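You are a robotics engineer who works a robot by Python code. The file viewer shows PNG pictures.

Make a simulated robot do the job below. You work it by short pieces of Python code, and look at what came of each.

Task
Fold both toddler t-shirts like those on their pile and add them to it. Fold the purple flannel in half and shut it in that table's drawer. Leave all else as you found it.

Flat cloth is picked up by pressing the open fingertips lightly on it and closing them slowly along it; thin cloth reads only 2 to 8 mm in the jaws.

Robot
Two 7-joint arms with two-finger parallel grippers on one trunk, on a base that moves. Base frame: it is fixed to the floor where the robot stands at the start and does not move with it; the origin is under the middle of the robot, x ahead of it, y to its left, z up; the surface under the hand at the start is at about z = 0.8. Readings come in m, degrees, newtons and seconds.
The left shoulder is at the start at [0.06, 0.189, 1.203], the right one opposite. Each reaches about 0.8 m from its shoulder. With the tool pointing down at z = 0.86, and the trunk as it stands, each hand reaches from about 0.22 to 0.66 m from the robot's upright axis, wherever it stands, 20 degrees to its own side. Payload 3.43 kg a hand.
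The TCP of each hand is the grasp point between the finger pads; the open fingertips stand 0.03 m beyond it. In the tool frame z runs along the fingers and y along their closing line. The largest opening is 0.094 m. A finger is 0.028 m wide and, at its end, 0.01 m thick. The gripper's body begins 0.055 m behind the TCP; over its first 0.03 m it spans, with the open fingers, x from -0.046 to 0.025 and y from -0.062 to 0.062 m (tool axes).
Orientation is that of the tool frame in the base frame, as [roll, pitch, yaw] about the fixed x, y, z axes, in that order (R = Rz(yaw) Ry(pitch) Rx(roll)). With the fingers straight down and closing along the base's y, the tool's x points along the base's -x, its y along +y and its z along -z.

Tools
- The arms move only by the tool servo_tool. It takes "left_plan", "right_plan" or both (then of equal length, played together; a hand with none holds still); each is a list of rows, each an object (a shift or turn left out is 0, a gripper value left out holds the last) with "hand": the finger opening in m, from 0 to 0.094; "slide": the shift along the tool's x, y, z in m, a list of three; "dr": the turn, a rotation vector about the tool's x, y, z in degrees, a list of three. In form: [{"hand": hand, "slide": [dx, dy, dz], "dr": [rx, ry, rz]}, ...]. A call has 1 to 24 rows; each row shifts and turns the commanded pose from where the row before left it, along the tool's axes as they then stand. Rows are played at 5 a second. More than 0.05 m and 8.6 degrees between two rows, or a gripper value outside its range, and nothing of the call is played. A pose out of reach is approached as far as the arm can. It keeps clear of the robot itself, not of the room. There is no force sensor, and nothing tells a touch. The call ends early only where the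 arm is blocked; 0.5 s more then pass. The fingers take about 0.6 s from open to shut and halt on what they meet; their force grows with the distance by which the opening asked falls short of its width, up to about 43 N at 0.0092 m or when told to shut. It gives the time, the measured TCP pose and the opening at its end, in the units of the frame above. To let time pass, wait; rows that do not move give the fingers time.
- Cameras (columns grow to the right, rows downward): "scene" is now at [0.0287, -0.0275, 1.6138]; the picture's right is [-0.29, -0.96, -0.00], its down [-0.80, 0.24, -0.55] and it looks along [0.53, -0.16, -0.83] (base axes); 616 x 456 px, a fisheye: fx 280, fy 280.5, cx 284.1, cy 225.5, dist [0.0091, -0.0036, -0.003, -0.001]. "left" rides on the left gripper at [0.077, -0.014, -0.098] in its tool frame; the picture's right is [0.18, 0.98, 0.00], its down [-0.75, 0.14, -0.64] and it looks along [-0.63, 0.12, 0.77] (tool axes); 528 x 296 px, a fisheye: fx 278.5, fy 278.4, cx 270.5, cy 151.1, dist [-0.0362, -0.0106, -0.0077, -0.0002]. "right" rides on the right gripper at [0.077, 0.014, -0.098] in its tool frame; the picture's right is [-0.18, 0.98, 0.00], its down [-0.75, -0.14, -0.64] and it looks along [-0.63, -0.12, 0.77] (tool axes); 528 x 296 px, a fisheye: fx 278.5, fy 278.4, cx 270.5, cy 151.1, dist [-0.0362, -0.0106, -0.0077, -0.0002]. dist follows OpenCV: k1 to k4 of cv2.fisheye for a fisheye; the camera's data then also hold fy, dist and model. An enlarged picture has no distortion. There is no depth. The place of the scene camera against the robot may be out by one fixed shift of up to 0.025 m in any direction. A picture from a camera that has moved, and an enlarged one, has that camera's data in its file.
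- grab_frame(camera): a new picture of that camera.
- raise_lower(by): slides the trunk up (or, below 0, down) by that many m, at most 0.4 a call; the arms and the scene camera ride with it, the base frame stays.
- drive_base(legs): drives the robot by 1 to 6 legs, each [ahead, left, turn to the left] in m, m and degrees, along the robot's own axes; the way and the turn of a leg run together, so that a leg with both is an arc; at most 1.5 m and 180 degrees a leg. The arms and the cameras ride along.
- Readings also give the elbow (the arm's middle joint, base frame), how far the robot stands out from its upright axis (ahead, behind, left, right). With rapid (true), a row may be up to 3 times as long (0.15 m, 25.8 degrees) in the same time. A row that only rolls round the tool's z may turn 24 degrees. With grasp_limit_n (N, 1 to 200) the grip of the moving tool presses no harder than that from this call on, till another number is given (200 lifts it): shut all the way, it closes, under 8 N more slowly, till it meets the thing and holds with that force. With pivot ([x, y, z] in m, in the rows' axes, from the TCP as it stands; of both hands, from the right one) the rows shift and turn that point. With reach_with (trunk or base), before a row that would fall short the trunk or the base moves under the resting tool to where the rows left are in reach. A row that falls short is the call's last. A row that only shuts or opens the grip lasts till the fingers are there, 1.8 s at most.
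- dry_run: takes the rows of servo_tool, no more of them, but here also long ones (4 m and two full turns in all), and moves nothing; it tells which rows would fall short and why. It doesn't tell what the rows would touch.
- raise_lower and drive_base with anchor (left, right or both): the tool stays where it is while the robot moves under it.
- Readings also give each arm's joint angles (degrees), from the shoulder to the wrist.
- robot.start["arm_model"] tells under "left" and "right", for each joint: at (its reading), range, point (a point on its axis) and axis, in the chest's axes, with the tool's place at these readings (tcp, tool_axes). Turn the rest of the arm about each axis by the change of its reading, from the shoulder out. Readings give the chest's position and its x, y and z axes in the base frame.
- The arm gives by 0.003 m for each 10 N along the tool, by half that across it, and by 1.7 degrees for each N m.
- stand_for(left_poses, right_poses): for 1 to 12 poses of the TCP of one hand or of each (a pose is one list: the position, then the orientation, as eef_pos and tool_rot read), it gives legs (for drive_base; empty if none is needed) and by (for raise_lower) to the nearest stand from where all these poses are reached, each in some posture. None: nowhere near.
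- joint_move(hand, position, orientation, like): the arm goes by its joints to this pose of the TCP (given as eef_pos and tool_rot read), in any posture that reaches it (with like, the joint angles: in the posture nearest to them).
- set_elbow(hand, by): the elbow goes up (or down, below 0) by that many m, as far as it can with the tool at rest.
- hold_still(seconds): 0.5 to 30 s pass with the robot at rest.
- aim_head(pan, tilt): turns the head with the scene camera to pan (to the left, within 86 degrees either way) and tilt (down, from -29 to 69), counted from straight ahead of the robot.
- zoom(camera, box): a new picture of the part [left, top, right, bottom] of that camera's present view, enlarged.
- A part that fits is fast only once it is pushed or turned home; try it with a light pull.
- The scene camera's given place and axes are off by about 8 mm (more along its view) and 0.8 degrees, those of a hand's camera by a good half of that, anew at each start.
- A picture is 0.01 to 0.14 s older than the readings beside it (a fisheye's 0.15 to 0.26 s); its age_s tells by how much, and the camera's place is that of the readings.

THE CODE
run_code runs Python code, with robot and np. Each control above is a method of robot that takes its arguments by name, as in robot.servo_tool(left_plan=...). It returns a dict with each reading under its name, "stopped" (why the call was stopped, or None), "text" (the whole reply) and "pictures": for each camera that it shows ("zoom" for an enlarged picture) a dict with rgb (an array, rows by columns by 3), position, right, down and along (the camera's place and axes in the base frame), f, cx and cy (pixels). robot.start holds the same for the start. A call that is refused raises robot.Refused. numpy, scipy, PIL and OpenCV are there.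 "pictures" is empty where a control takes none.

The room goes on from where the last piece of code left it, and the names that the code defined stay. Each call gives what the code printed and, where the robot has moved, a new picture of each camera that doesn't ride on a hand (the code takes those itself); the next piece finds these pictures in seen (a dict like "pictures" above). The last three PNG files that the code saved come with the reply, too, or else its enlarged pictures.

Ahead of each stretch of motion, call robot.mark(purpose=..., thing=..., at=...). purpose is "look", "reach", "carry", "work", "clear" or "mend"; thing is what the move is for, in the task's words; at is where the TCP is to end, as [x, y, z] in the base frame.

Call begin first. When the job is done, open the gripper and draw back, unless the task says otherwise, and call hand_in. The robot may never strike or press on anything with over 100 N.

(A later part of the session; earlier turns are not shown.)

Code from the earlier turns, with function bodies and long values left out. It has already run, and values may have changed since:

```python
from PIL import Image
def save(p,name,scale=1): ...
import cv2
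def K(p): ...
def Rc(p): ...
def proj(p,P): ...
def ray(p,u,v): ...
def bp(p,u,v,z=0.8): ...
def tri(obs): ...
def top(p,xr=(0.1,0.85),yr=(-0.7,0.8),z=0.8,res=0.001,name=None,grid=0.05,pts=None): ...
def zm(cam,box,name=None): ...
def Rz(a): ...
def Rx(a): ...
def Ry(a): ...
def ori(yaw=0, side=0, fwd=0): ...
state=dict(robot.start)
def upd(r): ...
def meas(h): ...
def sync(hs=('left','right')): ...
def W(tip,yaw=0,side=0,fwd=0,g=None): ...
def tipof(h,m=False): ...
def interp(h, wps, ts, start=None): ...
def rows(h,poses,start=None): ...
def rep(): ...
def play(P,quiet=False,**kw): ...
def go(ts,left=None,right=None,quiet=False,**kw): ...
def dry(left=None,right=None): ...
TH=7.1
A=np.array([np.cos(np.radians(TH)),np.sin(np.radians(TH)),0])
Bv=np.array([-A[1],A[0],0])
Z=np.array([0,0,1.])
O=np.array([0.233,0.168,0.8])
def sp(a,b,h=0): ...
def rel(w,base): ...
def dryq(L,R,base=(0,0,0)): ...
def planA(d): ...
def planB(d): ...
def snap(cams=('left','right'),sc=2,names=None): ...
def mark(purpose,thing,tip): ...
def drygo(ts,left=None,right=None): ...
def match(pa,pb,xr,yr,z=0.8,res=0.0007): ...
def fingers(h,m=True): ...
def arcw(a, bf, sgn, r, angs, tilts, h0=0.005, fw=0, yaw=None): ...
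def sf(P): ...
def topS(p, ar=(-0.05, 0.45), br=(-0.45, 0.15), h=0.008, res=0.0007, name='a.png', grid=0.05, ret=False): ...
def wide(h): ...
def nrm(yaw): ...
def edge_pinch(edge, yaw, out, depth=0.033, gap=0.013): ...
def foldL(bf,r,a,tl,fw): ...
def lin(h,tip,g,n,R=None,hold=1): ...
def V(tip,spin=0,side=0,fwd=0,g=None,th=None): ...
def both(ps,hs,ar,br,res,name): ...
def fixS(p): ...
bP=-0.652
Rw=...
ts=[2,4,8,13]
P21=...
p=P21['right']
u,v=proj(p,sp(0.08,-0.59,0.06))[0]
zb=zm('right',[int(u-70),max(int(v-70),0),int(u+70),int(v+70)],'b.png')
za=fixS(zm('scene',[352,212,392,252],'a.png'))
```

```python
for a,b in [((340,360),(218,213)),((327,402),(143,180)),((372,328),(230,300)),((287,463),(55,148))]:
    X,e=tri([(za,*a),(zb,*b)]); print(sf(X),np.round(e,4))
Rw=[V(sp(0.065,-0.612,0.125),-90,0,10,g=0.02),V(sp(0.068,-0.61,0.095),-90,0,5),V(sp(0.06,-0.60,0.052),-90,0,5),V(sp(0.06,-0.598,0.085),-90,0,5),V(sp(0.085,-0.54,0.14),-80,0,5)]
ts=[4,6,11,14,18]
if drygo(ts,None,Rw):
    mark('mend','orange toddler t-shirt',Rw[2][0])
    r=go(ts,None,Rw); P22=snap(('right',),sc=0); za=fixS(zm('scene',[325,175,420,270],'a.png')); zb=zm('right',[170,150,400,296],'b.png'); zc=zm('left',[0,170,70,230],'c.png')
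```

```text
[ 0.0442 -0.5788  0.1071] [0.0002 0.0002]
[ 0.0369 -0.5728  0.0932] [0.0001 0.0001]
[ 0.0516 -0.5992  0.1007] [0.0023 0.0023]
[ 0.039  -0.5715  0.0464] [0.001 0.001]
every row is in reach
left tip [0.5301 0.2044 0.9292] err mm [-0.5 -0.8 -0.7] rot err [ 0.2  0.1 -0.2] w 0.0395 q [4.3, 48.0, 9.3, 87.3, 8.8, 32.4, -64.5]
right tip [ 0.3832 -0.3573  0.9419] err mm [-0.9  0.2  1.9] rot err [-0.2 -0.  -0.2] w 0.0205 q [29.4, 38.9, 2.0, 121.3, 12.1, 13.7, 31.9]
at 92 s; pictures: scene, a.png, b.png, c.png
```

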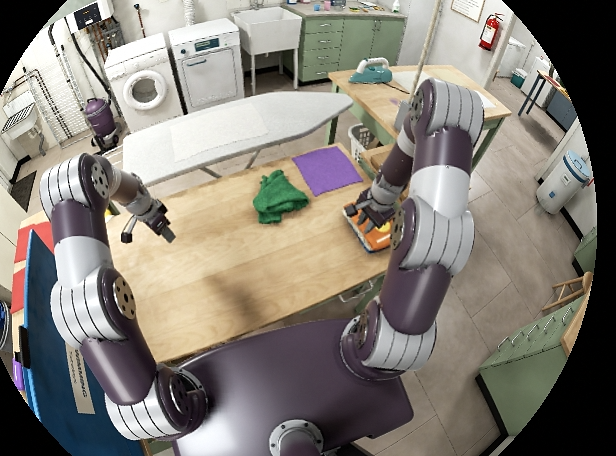

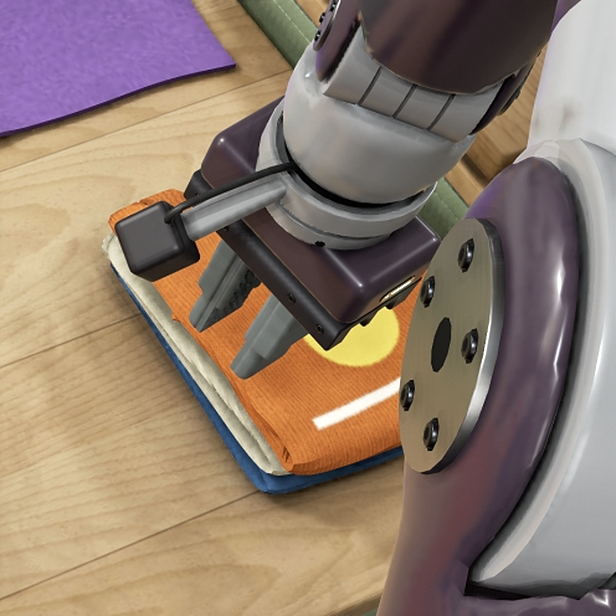

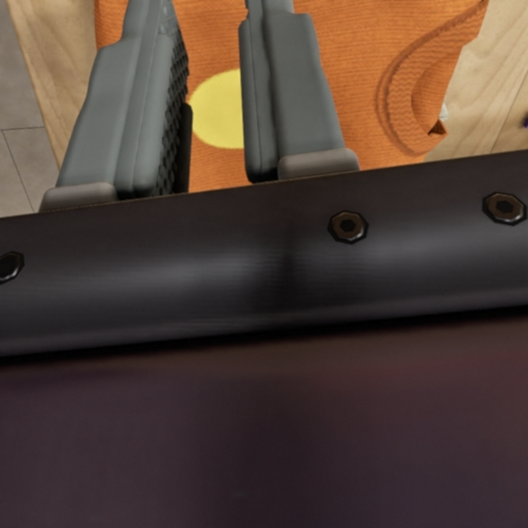

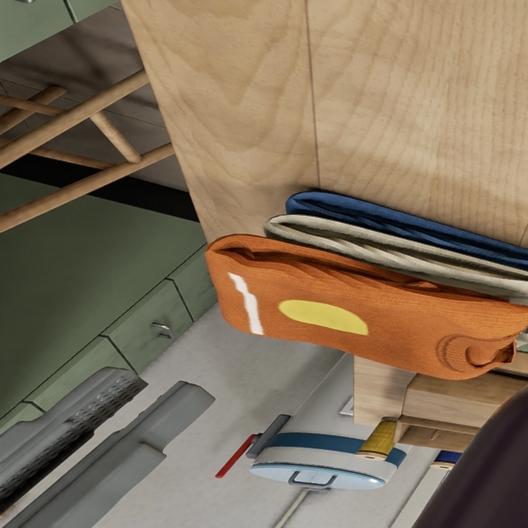

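```python
def zat(cam,P,half,name=None):
    p=robot.grab_frame(camera=cam)['pictures'][cam]; u,v=proj(p,P)[0]; H,Wd=p['rgb'].shape[:2]
    box=[int(max(u-half,0)),int(max(v-half,0)),int(min(u+half,Wd)),int(min(v+half,H))]
    if box[2]-box[0]<8: box[0],box[2]=(0,10) if u<0 else (Wd-10,Wd)
    if box[3]-box[1]<8: box[1],box[3]=(0,10) if v<0 else (H-10,H)
    q=zm(cam,box,name); print(cam,(round(u),round(v)),box)
    return fixS(q) if cam=='scene' else q
G=np.array([0.68,-0.18,0.82])
g1=zat('scene',G,36,'a.png'); g2=zat('right',G,70,'b.png'); g3=zat('left',G,50,'c.png')
```

```text
scene (272, 194) [236, 157, 308, 229]
right (505, -24) [434, 0, 528, 46]
left (175, 232) [124, 181, 224, 281]
at 92 s; pictures: a.png, b.png, c.png
```

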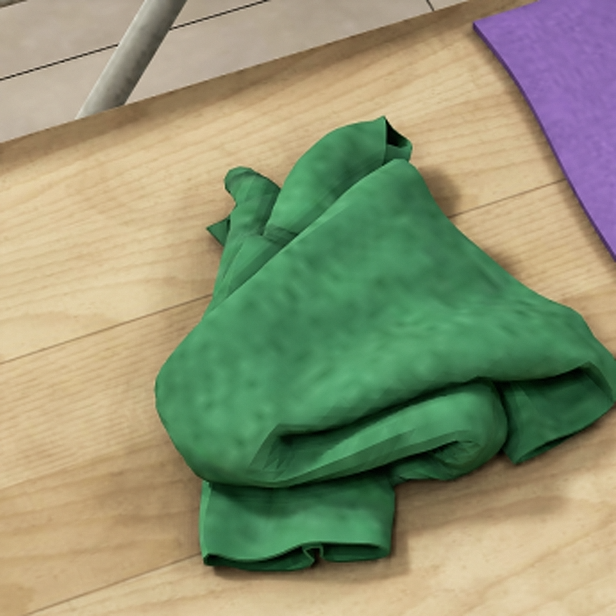

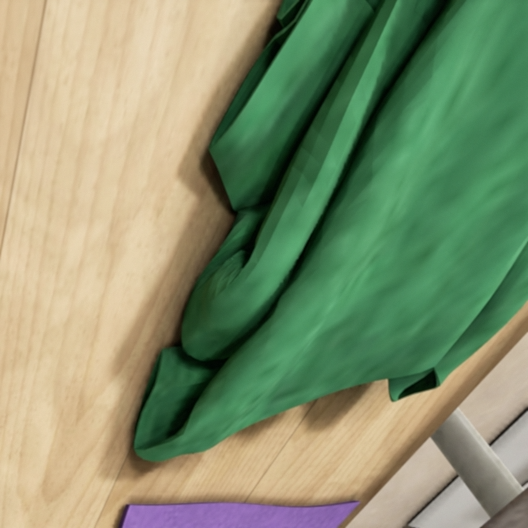

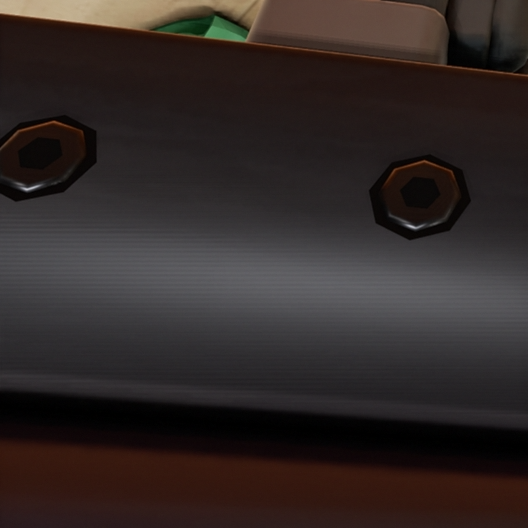

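```python
topS(g1,(0.22,0.6),(-0.55,-0.2),h=0.015,res=0.0005,name='a.png')
Lw=[V(sp(0.28,-0.17,0.125),-25,-5,8,g=0.046),V(sp(0.29,-0.29,0.07),0,-6,12,g=0.046)]
ts=[6,12]
if drygo(ts,Lw,None):
    mark('reach','green toddler t-shirt',sp(0.305,-0.3,0))
    r=go(ts,Lw,None); P23=snap(('left',),sc=2); topS(wide('left'),(0.22,0.6),(-0.55,-0.2),h=0.008,res=0.0005,name='b.png'); Image.open('a.png').save('a.png')
```

```text
every row is in reach
left tip [ 0.5551 -0.0848  0.8687] err mm [-1.5 -0.8 -1.3] rot err [-0.1  0.1 -0.2] w 0.0459 q [-29.9, 66.2, 6.2, 66.8, -4.7, 27.7, 41.4]
right tip [ 0.3833 -0.3576  0.9418] err mm [-0.9 -0.2  1.8] rot err [-0.1 -0.1 -0.2] w 0.0205 q [29.3, 38.9, 2.0, 121.3, 12.1, 13.8, 32.0]
at 96 s; pictures: scene, left.png, b.png, a.png
```

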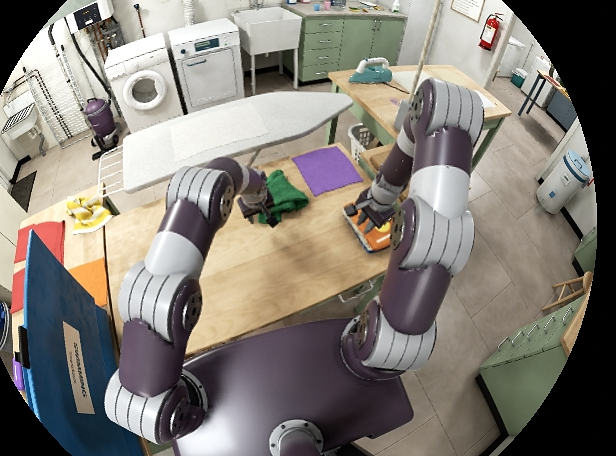

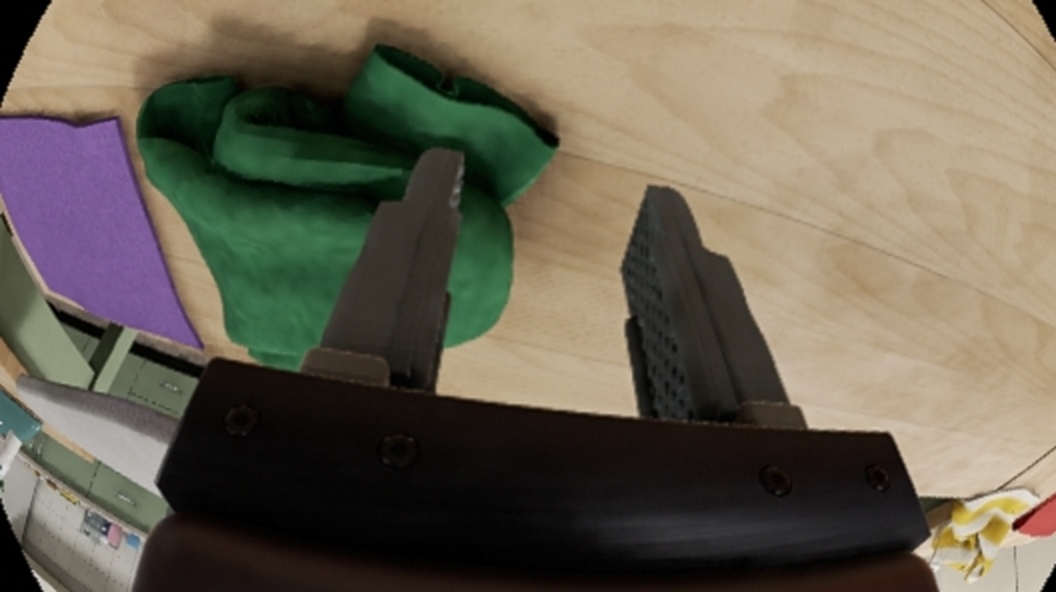

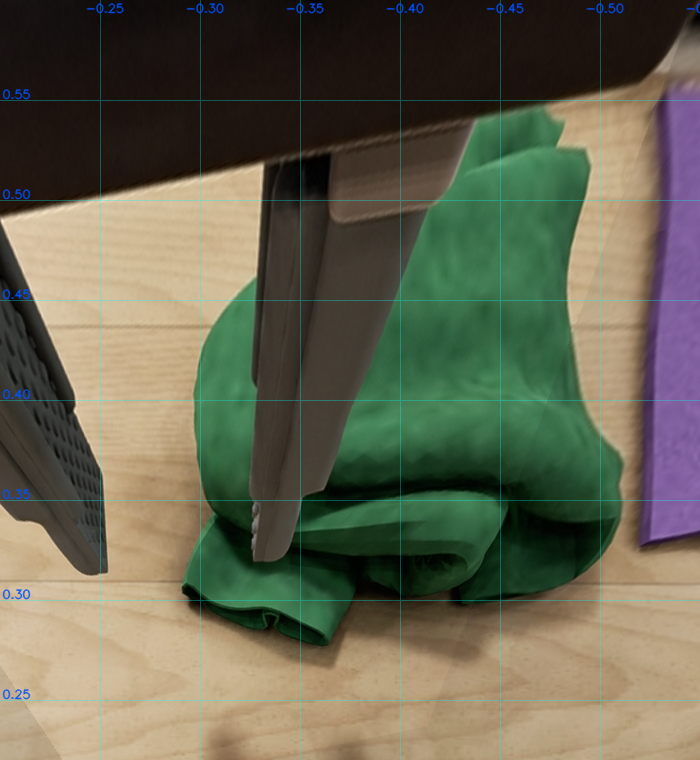

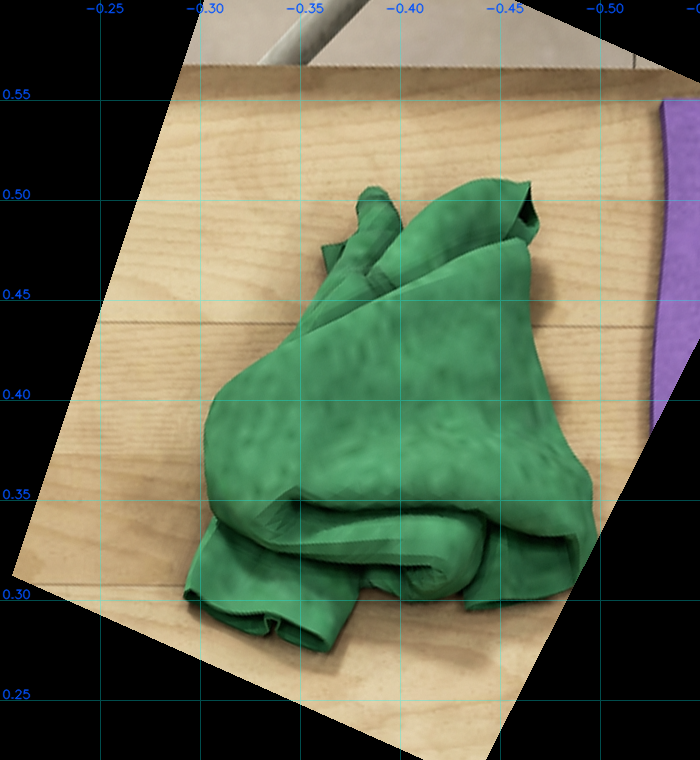

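```python
yaw=TH-22
c,s,w=edge_pinch(sp(0.314,-0.298),yaw,1,depth=0.032,gap=0.013)
for f in (0,3,6,9,12):
    Lw=[W(c+0.03*Z,yaw,-3,f+3,g=w),W(c+(0.001+0.014*np.sin(np.radians(f)))*Z,yaw,-3,f),W(s+0.002*Z,yaw,-3,f)]
    t=dryq(Lw,None); print(f,t)
    if 'every' in t: break
f+=2; hz=0.0005+0.014*np.sin(np.radians(f))*0.7
Lw=[W(c+0.03*Z,yaw,-3,f+3,g=w),W(c+hz*Z,yaw,-3,f)]
if drygo([4,8],Lw,None):
    r=go([4,8],Lw,None); Pa=snap(('left',),sc=0)
    r=play({'left':lin('left',(c+s)/2+hz*Z,0,7)}); P24=snap(('left',),sc=0)
    Image.fromarray(np.hstack([Pa['left']['rgb'],P24['left']['rgb']])).save('a.png'); zm('left',[170,0,370,190],'b.png')
```

```text
0 left hand would fall short: row 1, 2, 3 (row 1: joint 6 at its end (1 is at the shoulder) short by 0.004 m and 2.0 degrees
3 left hand would fall short: row 2, 3 (row 2: joint 6 at its end (1 is at the shoulder) short by 0.014 m and 2.0 degrees
6 every row is in reach
every row is in reach
left tip [ 0.577  -0.0966  0.8033] err mm [-2.   1.4  1.5] rot err [ 0.1 -0.  -0.1] w 0.0458 q [-28.7, 90.6, -3.0, 39.6, 1.3, 44.3, 13.0]
right tip [ 0.3828 -0.3575  0.942 ] err mm [-1.4 -0.1  2. ] rot err [-0.1 -0.1 -0.3] w 0.0205 q [29.3, 38.9, 2.0, 121.3, 12.2, 13.8, 32.0]
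left tip [ 0.5754 -0.108   0.8036] err mm [-0.8 -0.1  1.8] rot err [ 0.1  0.3 -0.1] w 0.0038 q [-29.6, 92.3, -4.0, 37.4, 1.2, 45.9, 14.0]
right tip [ 0.3833 -0.3574  0.9419] err mm [-0.9 -0.   1.9] rot err [-0.1 -0.1 -0.2] w 0.0205 q [29.3, 38.9, 2.0, 121.3, 12.1, 13.8, 32.0]
at 99 s; pictures: scene, a.png, b.png
```

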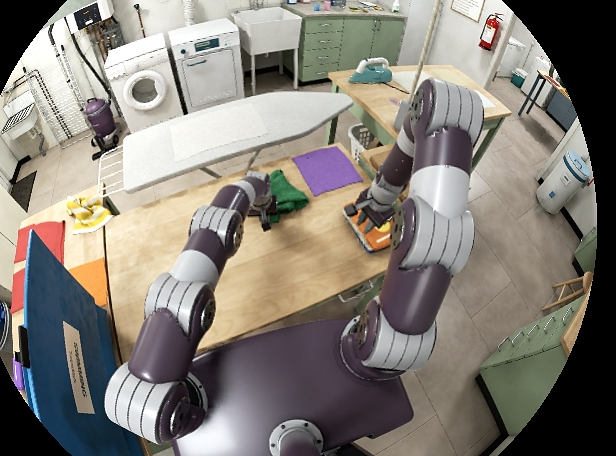

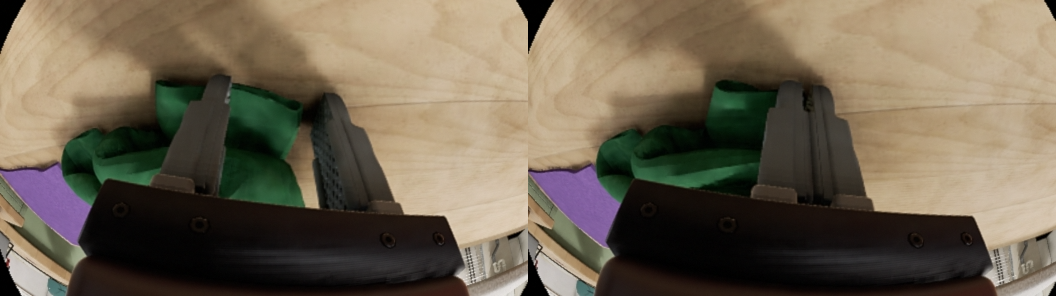

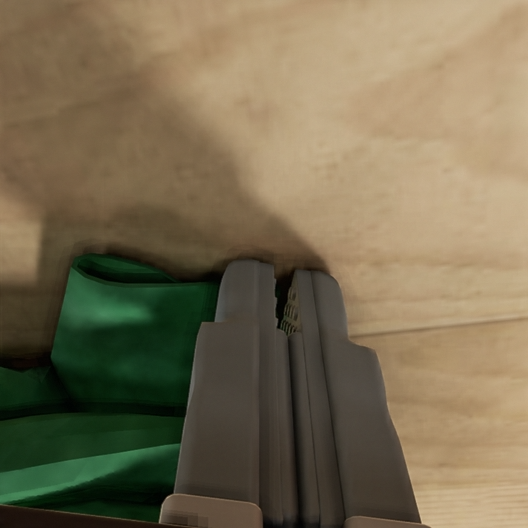

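```python
Lw=[V(sp(0.28,-0.28,0.04),-28,-3,8),V(sp(0.235,-0.17,0.15),-55,-5,5),V(sp(0.22,-0.02,0.27),-85,-15,8)]
ts=[4,10,18]
if drygo(ts,Lw,None):
    mark('work','green toddler t-shirt',Lw[-1][0])
    r=go(ts,Lw,None); P25=snap(('left','right'),sc=0); g1=fixS(zm('scene',[150,140,320,290],'a.png')); zm('left',[100,0,440,220],'b.png'); zm('right',[330,0,528,60],'c.png')
```

```text
every row is in reach
left tip [0.454  0.1751 1.0712] err mm [ 0.2 -0.3  1.2] rot err [ 0.1 -0.  -0.3] w 0.0032 q [6.8, 17.2, 10.7, 111.5, 26.4, 35.0, -104.9]
right tip [ 0.3834 -0.3571  0.9419] err mm [-0.7  0.4  1.9] rot err [-0.1 -0.  -0.3] w 0.0205 q [29.3, 37.3, 5.4, 119.2, 11.9, 14.1, 32.3]
at 105 s; pictures: scene, a.png, b.png, c.png
```

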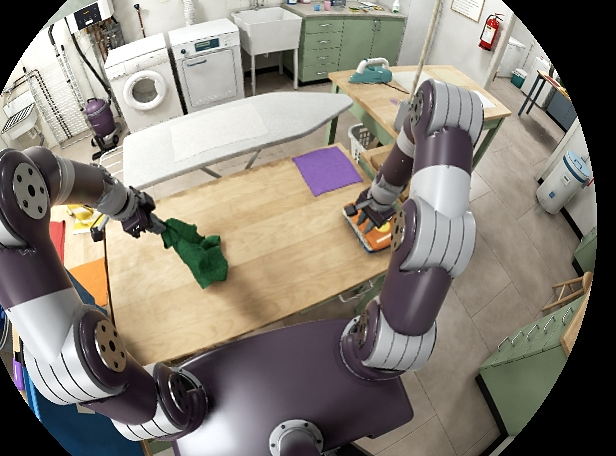

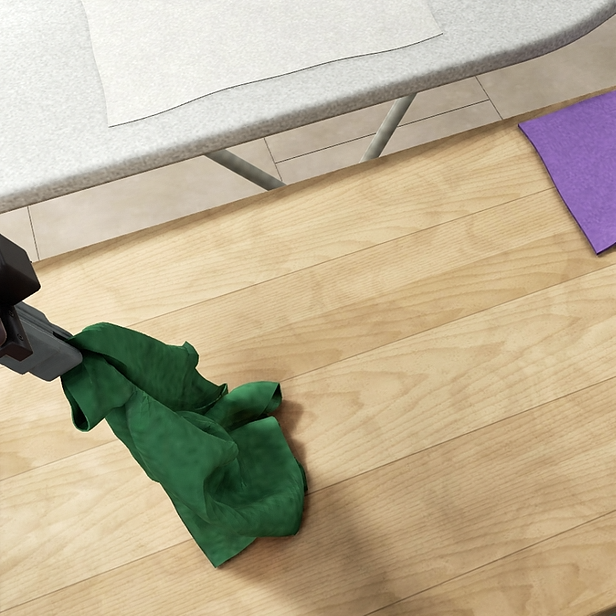

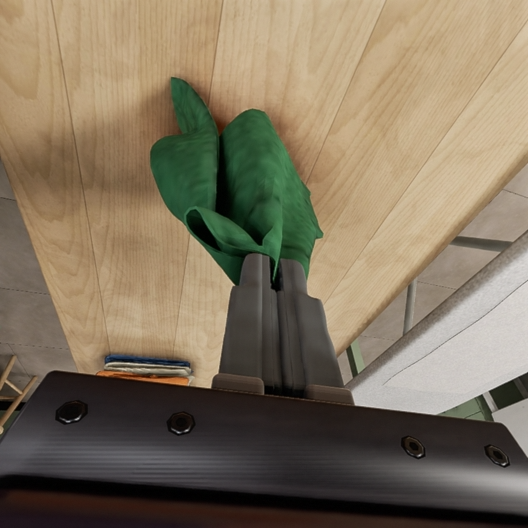

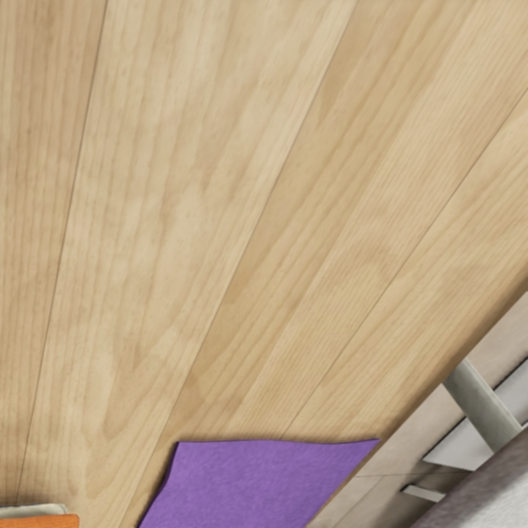

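```python
g1=fixS(zm('scene',[185,220,240,275],'a.png')); print(sf(bp(g1,308,308,0.81)))
topS(g1,(0.1,0.42),(-0.3,0.0),h=0.012,res=0.0004,name='b.png')
p=P25['right']; print(proj(p,sp(0.28,-0.18,0.02)))
zm('right',[300,0,528,20],'c.png');
```

```text
[ 0.2769 -0.1091  0.01  ]
[[-1000. -1000.]]
at 110 s; pictures: a.png, b.png, c.png
```

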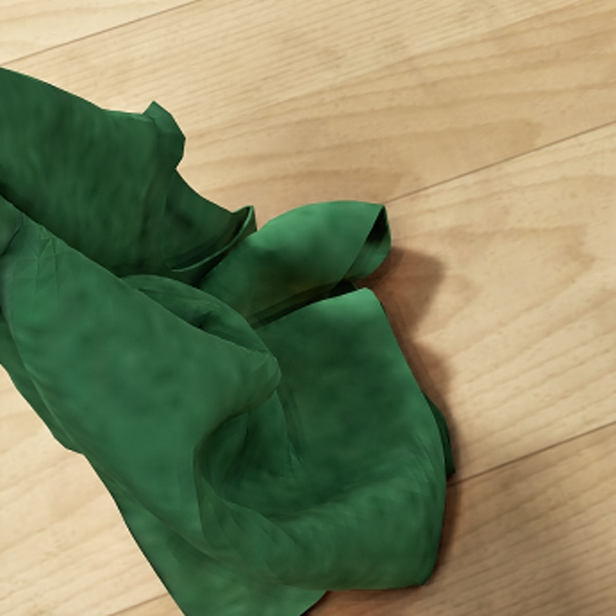

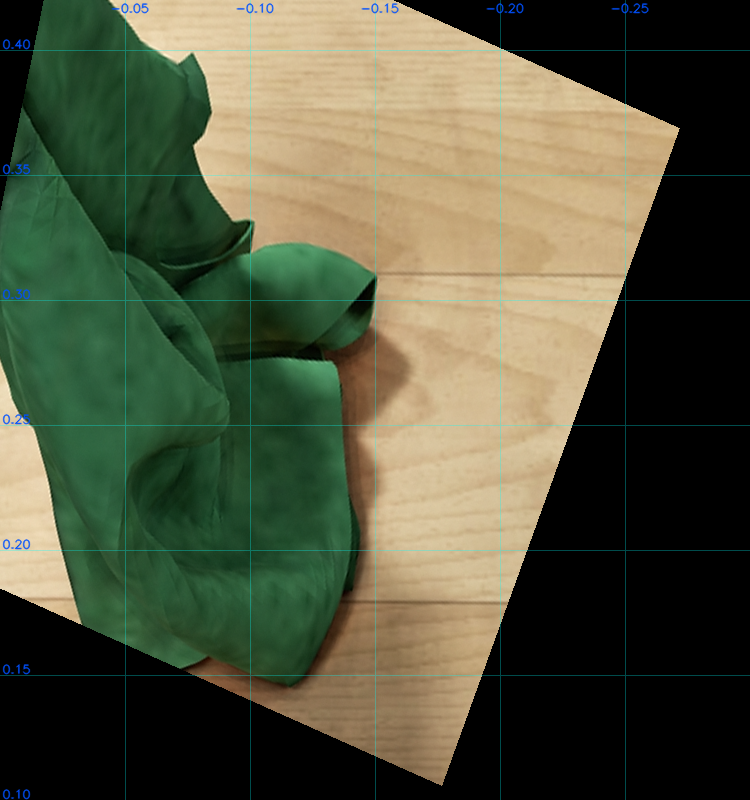

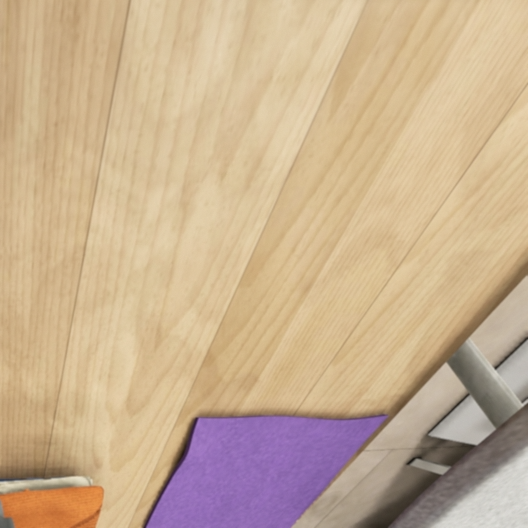

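```python
Rw=[V(sp(0.17,-0.40,0.13),0,12,3,g=0.04),V(sp(0.27,-0.225,0.08),85,25,0,g=0.06)]
ts=[11,22]
if drygo(ts,None,Rw):
    mark('reach','green toddler t-shirt',sp(0.28,-0.13,0.02))
    r=go(ts,None,Rw); P26=snap(('right',),sc=2); g2=zm('right',[170,40,390,220],'a.png'); g1=fixS(zm('scene',[185,220,240,275],'b.png'))
```

```text
every row is in reach
left tip [0.4541 0.1757 1.0706] err mm [0.3 0.3 0.6] rot err [ 0.1 -0.  -0.2] w 0.0032 q [6.8, 15.2, 14.7, 109.5, 26.3, 35.0, -104.8]
right tip [ 0.5275 -0.023   0.8822] err mm [-1.2 -1.1  2.2] rot err [ 0.1 -0.   0.4] w 0.0604 q [-8.0, 61.8, 9.3, 74.5, 39.9, 41.3, -116.5]
at 116 s; pictures: scene, right.png, a.png, b.png
```

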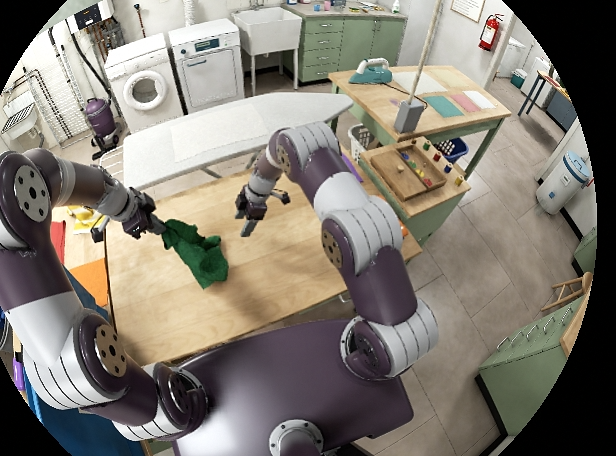

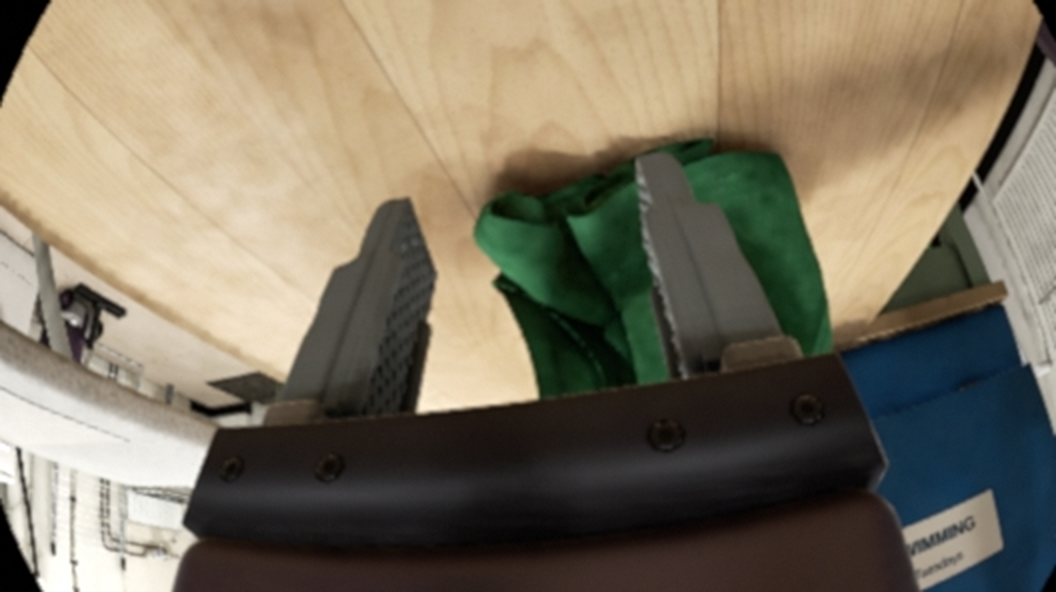

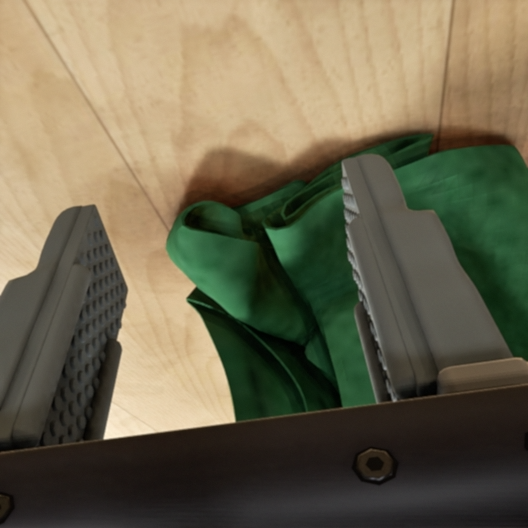

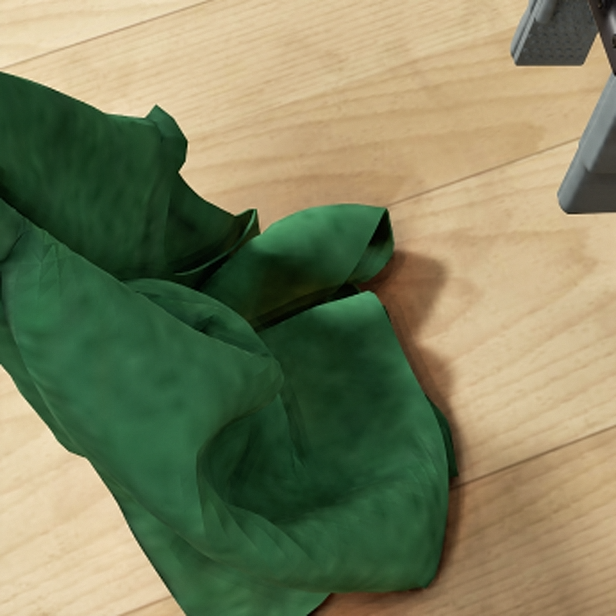

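```python
for nm,a,b in [('cuff top',(388,208),(183,225)),('neck pt',(256,210),(188,298)),('body corner',(372,292),(266,228)),('hem?',(455,475),(432,135)),('near corner',(428,586),(515,146))]:
    X,e=tri([(g1,*a),(g2,*b)]); print(nm,sf(X),np.round(e,4))
g3=zm('right',[225,80,305,160],'a.png'); zm('scene',[200,228,226,254],'b.png');
```

```text
cuff top [ 0.3028 -0.1509  0.0228] [0.0005 0.0005]
neck pt [ 0.3176 -0.1026  0.0308] [0.0001 0.0001]
body corner [ 0.2698 -0.1335  0.0213] [0.0014 0.0014]
hem? [ 0.1931 -0.1386 -0.0023] [0.0017 0.0017]
near corner [ 0.1546 -0.1151 -0.004 ] [0.0019 0.0019]
at 116 s; pictures: a.png, b.png
```

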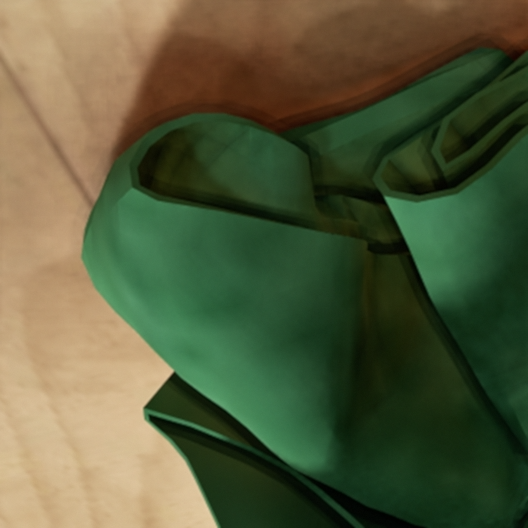

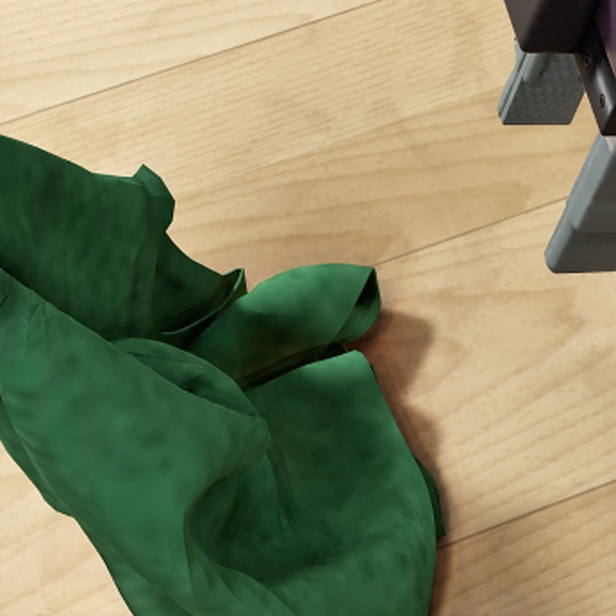

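```python
yaw=TH+68
c,s,w=edge_pinch(sp(0.313,-0.133),yaw,-1,depth=0.03,gap=0.014); print(sf(c),sf(s),w)
for f in (4,7,10,13,16):
    Rw=[W(c+0.05*Z,yaw,0,f+6,g=w),W(c+0.002*Z,yaw,0,f),W(s+0.002*Z,yaw,0,f)]
    t=dryq(None,Rw); print(f,t)
    if 'every' in t: break
f+=2; hz=-0.0005+0.014*np.sin(np.radians(f))*0.7
Rw=[W(c+0.055*Z,yaw,0,f+6,g=w),W(c+0.03*Z,yaw,0,f+2),W(c+hz*Z,yaw,0,f)]
if drygo([5,7,11],None,Rw):
    r=go([5,7,11],None,Rw); Pa=snap(('right',),sc=2); zm('scene',[185,205,250,270],'b.png')
```

```text
[ 0.3056 -0.13    0.    ] [ 0.287  -0.1225  0.    ] 0.044
4 every row is in reach
every row is in reach
left tip [0.4528 0.1757 1.071 ] err mm [-1.   0.3  1. ] rot err [ 0.1 -0.1 -0.2] w 0.0032 q [6.8, 15.3, 14.7, 109.5, 26.3, 34.9, -104.8]
right tip [0.5516 0.0771 0.8059] err mm [-0.8  0.2  5.3] rot err [ 0.4 -0.1  0.1] w 0.0442 q [-26.5, 85.5, -1.5, 49.4, 7.1, 42.6, -53.8]
at 119 s; pictures: scene, right.png, b.png
```

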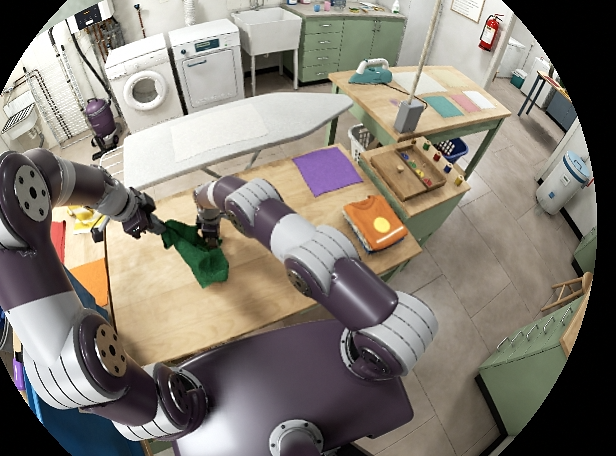

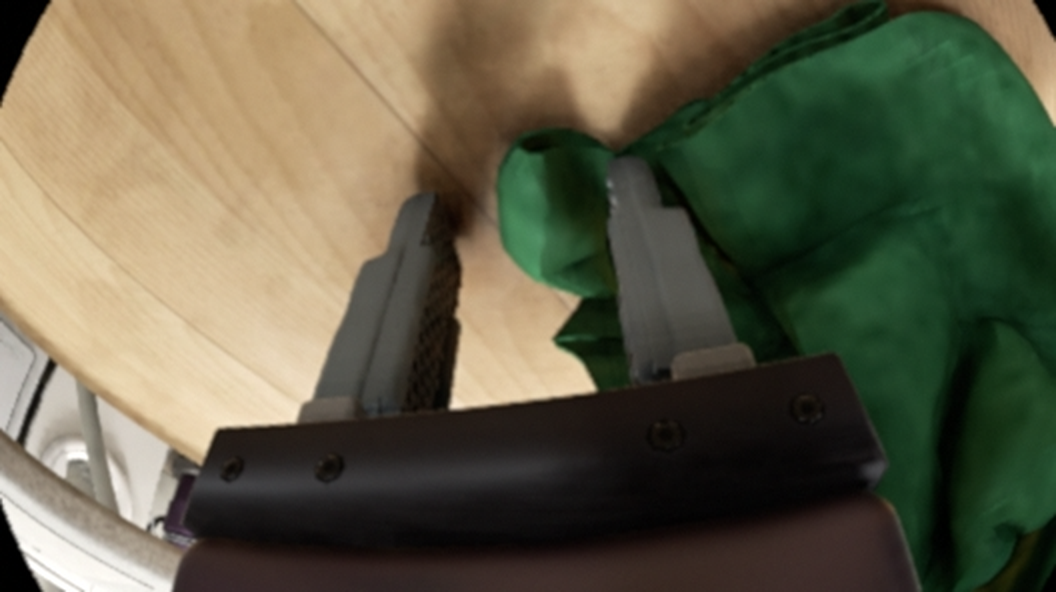

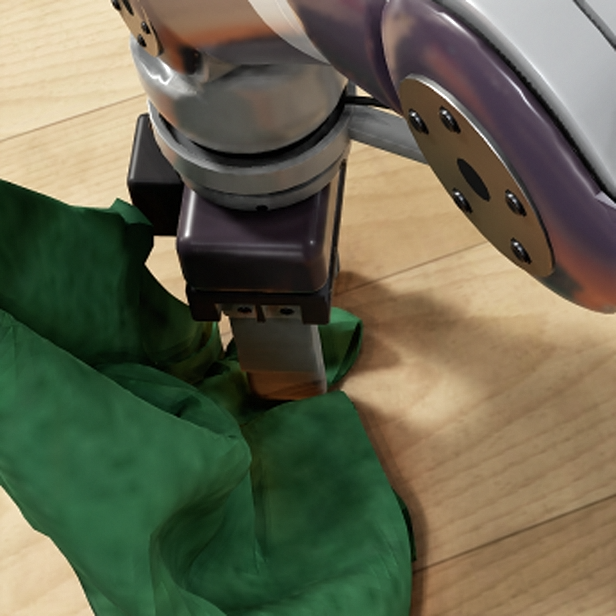

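```python
r=play({'right':lin('right',c+0.003*Z,0,6)}); Pa=snap(('right',),sc=0)
if state['right_grip_width']>0.002:
    Rw=[V(sp(0.295,-0.15,0.05),72,8,4),V(sp(0.25,-0.27,0.18),85,12,6),V(sp(0.22,-0.39,0.28),90,15,8)]
    Lw=[V(sp(0.22,-0.02,0.27),-86,-15,8),V(sp(0.22,-0.018,0.275),-88,-15,8),V(sp(0.22,-0.015,0.28),-90,-15,8)]
    ts=[3,9,16]
    if drygo(ts,Lw,Rw):
        mark('work','green toddler t-shirt',Rw[-1][0])
        r=go(ts,Lw,Rw); P27=snap(sc=0); zm('scene',[130,150,340,320],'a.png'); zm('left',[100,0,440,220],'b.png'); zm('right',[100,0,440,220],'c.png')
```

```text
left tip [0.4528 0.1769 1.0705] err mm [-1.   1.5  0.5] rot err [ 0.  -0.  -0.2] w 0.0032 q [6.8, 15.3, 14.7, 109.5, 26.3, 35.0, -104.8]
right tip [0.5522 0.0775 0.8072] err mm [-0.1  0.8  4.2] rot err [ 0.   0.  -0.1] w 0.004 q [-26.5, 85.3, -1.5, 49.5, 6.7, 42.9, -53.2]
every row is in reach
left tip [0.452  0.1811 1.0792] err mm [-1.   0.6 -0.7] rot err [ 0.4  0.3 -0.1] w 0.0032 q [7.4, 14.6, 14.1, 108.8, 24.6, 37.1, -108.3]
right tip [ 0.4991 -0.1921  1.0804] err mm [-0.3 -0.2  0.4] rot err [-0.   0.2 -0.1] w 0.004 q [9.3, 26.6, 8.3, 96.1, 22.7, 47.7, -120.4]
at 131 s; pictures: scene, a.png, b.png, c.png
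```

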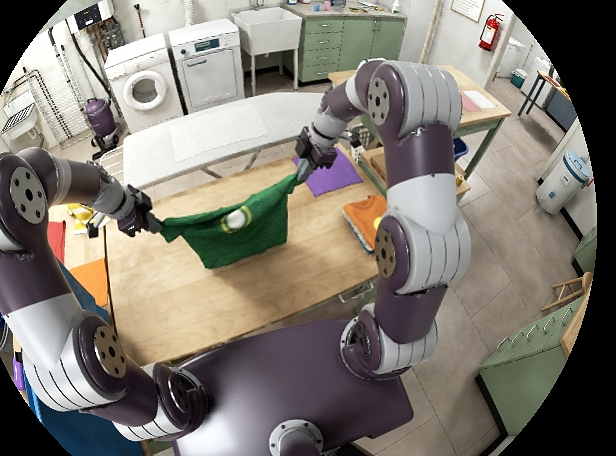

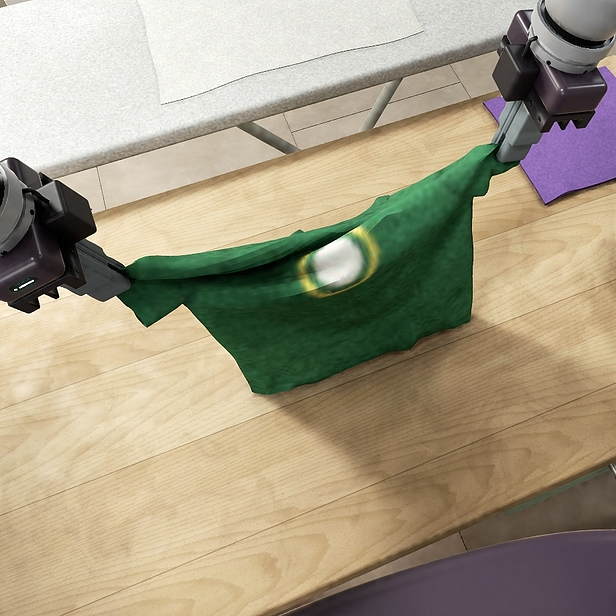

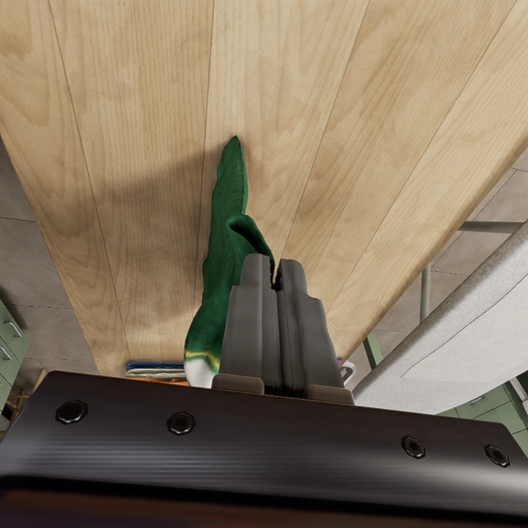

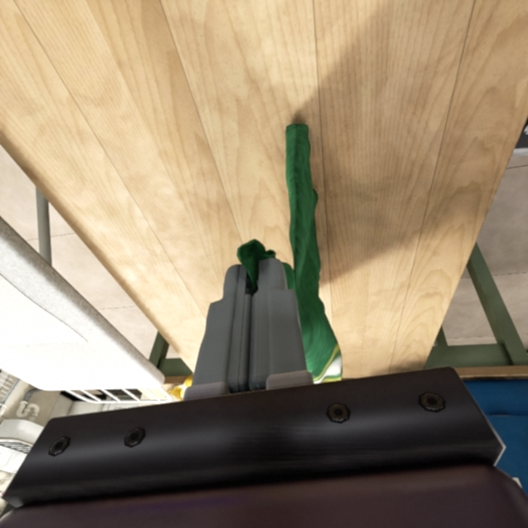

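```python
g1=fixS(zm('scene',[130,150,340,320])); gl=zm('left',[100,0,440,220]); gr=zm('right',[100,0,440,220])
X1,e=tri([(g1,255,393),(gl,235,135)]); print('hemL',sf(X1),e)
X2,e=tri([(g1,470,322),(gr,290,124)]); print('hemR',sf(X2),e)
# front view on the plane a=0.21
def front(p,a0,br,hr,res,name):
    b=np.arange(br[1],br[0],-res); h=np.arange(hr[1],hr[0],-res); Hh,Bb=np.meshgrid(h,b,indexing='ij')
    uv=proj(p,O+a0*A+Bb.reshape(-1,1)*Bv+Hh.reshape(-1,1)*Z).astype(np.float32)
    im=cv2.remap(np.ascontiguousarray(p['rgb']),uv[:,0].reshape(Hh.shape),uv[:,1].reshape(Hh.shape),cv2.INTER_CUBIC)
    for x in np.arange(0,hr[1],0.05): r_=int((hr[1]-x)/res); cv2.putText(im,'- %.2f'%x,(0,r_+4),0,0.4,(0,80,255),1)
    for y in np.arange(np.ceil(br[0]/.05)*.05,br[1],0.05): c_=int((br[1]-y)/res); cv2.putText(im,'|%.2f'%y,(c_,12),0,0.4,(0,80,255),1)
    Image.fromarray(im).save(name)
g4=fixS(zm('scene',[150,160,320,280],'b.png'))
front(g4,0.215,(-0.45,0.05),(-0.05,0.35),0.0006,'a.png')
```

```text
hemL [ 0.2199 -0.0701 -0.0025] [np.float64(0.0014006059784312682), np.float64(0.0014004745674850042)]
hemR [ 0.2167 -0.3485 -0.0104] [np.float64(0.010597160554832993), np.float64(0.010596756989521812)]
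at 131 s; pictures: b.png, a.png
```

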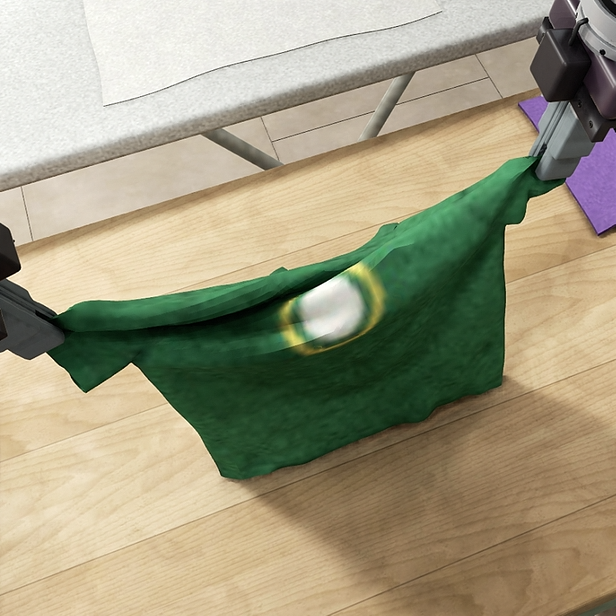

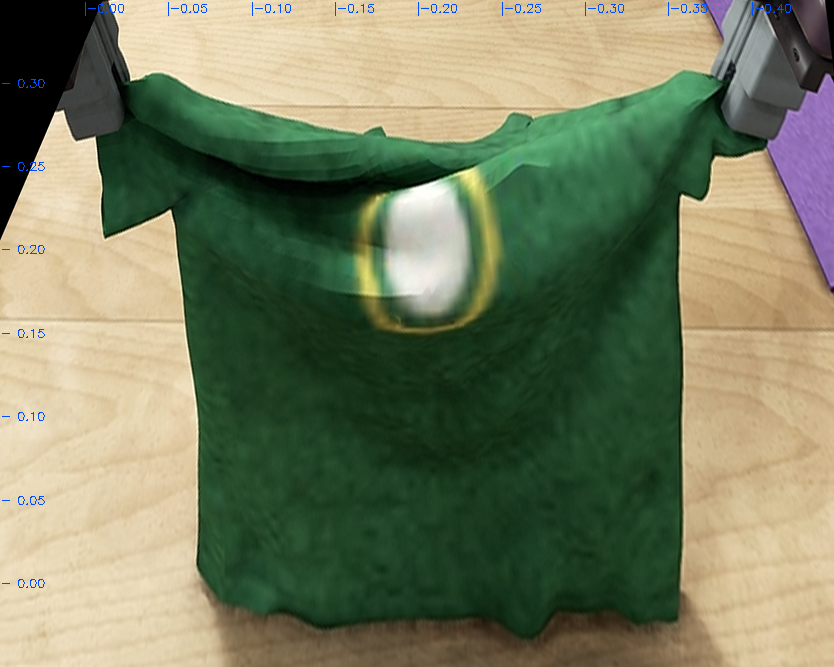

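```python
u1=zm('scene',[290,250,440,370],'a.png'); u2=zm('scene',[90,310,230,440],'b.png')
for uv in [(150,480),(300,400)]: print(sf(bp(u1,*uv,0.0)))
```

```text
[-0.2129 -0.4619 -0.8   ]
[-0.2129 -0.7403 -0.8   ]
at 131 s; pictures: a.png, b.png
```

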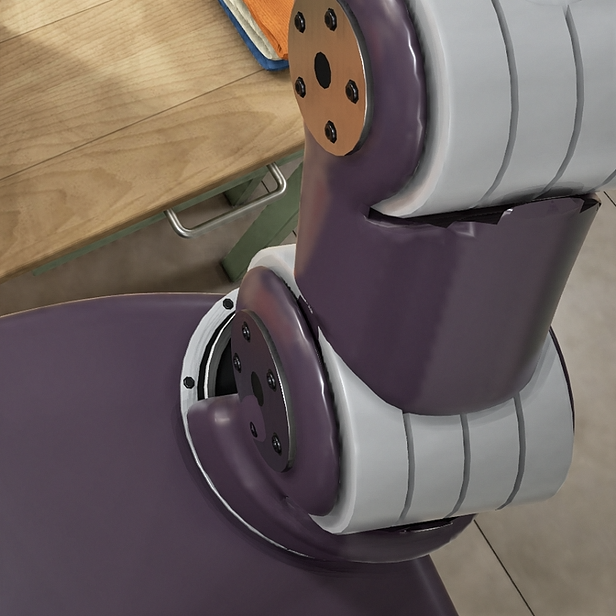

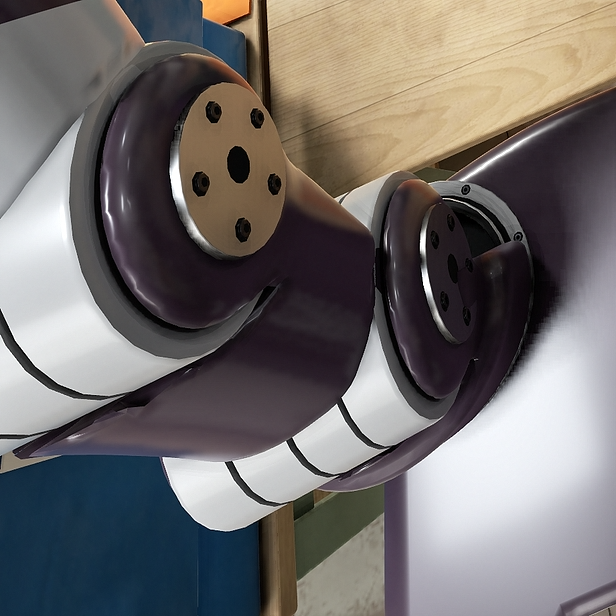

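```python
bc=-0.2
def sidefold(sg,near_tilt=20,far_tilt=35):
    # sg=+1 left side (folds toward -b)
    near=[V(sp(0.145,bc+sg*0.205,0.03),-sg*29),V(sp(0.145,bc+sg*0.205,0.0),-sg*29),V(sp(0.135,bc+sg*0.14,0.08),-sg*18),V(sp(0.135,bc+sg*0.08,0.10),0,sg*5),V(sp(0.135,bc-sg*0.015,0.03),sg*20,sg*near_tilt),V(sp(0.145,bc-sg*0.08,0.02),sg*15,sg*5)]
    far=[V(sp(0.395,bc+sg*0.14,0.03)),V(sp(0.395,bc+sg*0.14,0.0)),V(sp(0.395,bc+sg*0.10,0.035),0,sg*5),V(sp(0.395,bc+sg*0.08,0.045),0,sg*15),V(sp(0.395,bc+sg*0.045,0.028),0,sg*far_tilt),V(sp(0.395,bc,0.035),0,sg*25)]
    return (near,far) if sg>0 else (far,near)
for ar in (-0.17,-0.14,-0.11,-0.08):
    q=sp(ar,bc); base=(q[0],q[1],TH)
    print(ar,'L:',dryq(*sidefold(1),base)); print('     R:',dryq(*sidefold(-1),base))
```

```text
-0.17 L: left hand would fall short: row 6 (row 6: the arm would meet the other arm short by 0.017 m and 5.0 degrees | right hand would fall short: row 1, 2, 3 (row 1: joint 6 at its end (1 is at the shoulder) short by 0.045 m and 10.0 degrees
     R: left hand would fall short: row 1, 2, 3 (row 1: joint 6 at its end (1 is at the shoulder) short by 0.042 m and 8.0 degrees | right hand would fall short: row 5, 6 (row 5: the arm would meet the other arm short by 0.021 m and 4.0 degrees
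-0.14 L: left hand would fall short: row 6 (row 6: the arm would meet the other arm short by 0.021 m and 6.0 degrees | right hand would fall short: row 1, 2 (row 1: joint 6 at its end (1 is at the shoulder) short by 0.014 m and 3.0 degrees
     R: left hand would fall short: row 1, 2 (row 1: joint 6 at its end (1 is at the shoulder) short by 0.012 m and 2.0 degrees | right hand would fall short: row 6 (row 6: the arm would meet the other arm short by 0.016 m and 4.0 degrees
-0.11 L: left hand would fall short: row 3, 4, 5, 6 (row 3: the arm would meet the robot's body short by 0.03 m and 3.0 degrees
     R: right hand would fall short: row 3, 4, 5, 6 (row 3: the arm would meet the robot's body short by 0.03 m and 3.0 degrees
-0.08 L: left hand would fall short: row 1, 3, 4, 5, 6 (row 1: joint 3 at its end (1 is at the shoulder) short by 0.006 m and 1.0 degrees
     R: right hand would fall short: row 1, 2, 3, 4, 5, 6 (row 1: joint 3 at its end (1 is at the shoulder) short by 0.008 m and 1.0 degrees
at 131 s; pictures: scene
```

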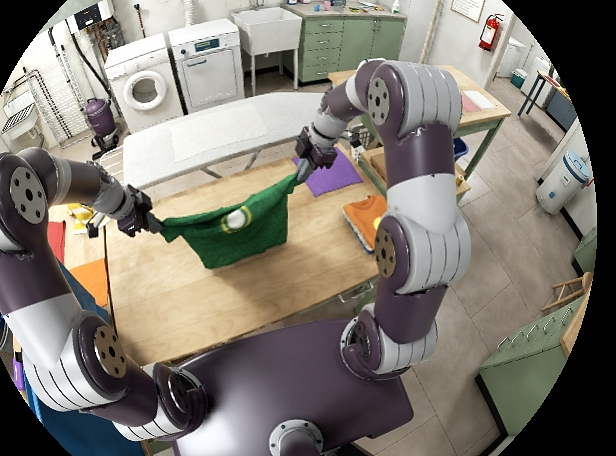

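```python
Lw=[V(sp(0.24,-0.01,0.32),-90,-15,20)]; Rw=[V(sp(0.205,-0.402,0.32),90,15,20)]
def pose_base(): return np.array(state['robot x, y, heading'],float)
def drive_to(a,b,heading=None,**kw):
    x,y,h=pose_base(); heading=TH if heading is None else heading; q=sp(a,b); dh=heading-h
    v=Rz(-h-dh/2)@np.array([q[0]-x,q[1]-y,0]); k=1 if abs(dh)<1e-3 else np.radians(dh/2)/np.sin(np.radians(dh/2))
    r=upd(robot.drive_base(legs=[[float(v[0]*k),float(v[1]*k),float(dh)]],**kw)); sync(); x,y,h=pose_base()
    print('stopped',r['stopped'],'base',sf([x,y,0.8])[:2],h); return r
if drygo([5],Lw,Rw):
    mark('carry','green toddler t-shirt',sp(0.14,0,0.04))
    r=go([5],Lw,Rw,quiet=True); r=drive_to(-0.145,-0.2); print(r['text']); print(sf(tipof('left')),sf(tipof('right')))
```

```text
every row is in reach
stopped None base [-0.1445 -0.1937] 7.0
t: 135.3
left_eef_pos: [0.5514, 0.2069, 1.1459]
left_tool_rot: [160.4, 14.9, 104.1]
left_grip_width: 0.0032
left_joint angles: [8.1, 6.9, 14.8, 112.4, 30.7, 29.4, -113.4]
left_elbow: [0.2592, 0.1809, 1.4987]
right_eef_pos: [0.6193, -0.1969, 1.1468]
right_tool_rot: [-160.0, 15.5, -75.5]
right_grip_width: 0.0039
right_joint angles: [13.7, 13.6, 11.3, 106.9, 34.3, 39.0, -133.5]
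right_elbow: [0.3353, -0.2421, 1.4921]
trunk travel left (down, up): [-0.778, 0.212]
robot x, y, heading: [0.1136, -0.0421, 7.0]
stands out: [0.509, 0.261, 0.314, 0.348]
chest position: [0.1202, -0.0443, 1.2065]
chest axes: [[0.9919, 0.1273, -0.0032], [-0.1273, 0.9919, 0.0005], [0.0032, -0.0001, 1.0]]
head pan, tilt: [-17.0, 56.3]
[ 0.3316 -0.0067  0.3186] [ 0.3474 -0.4011  0.3196]
at 135 s; pictures: scene
```

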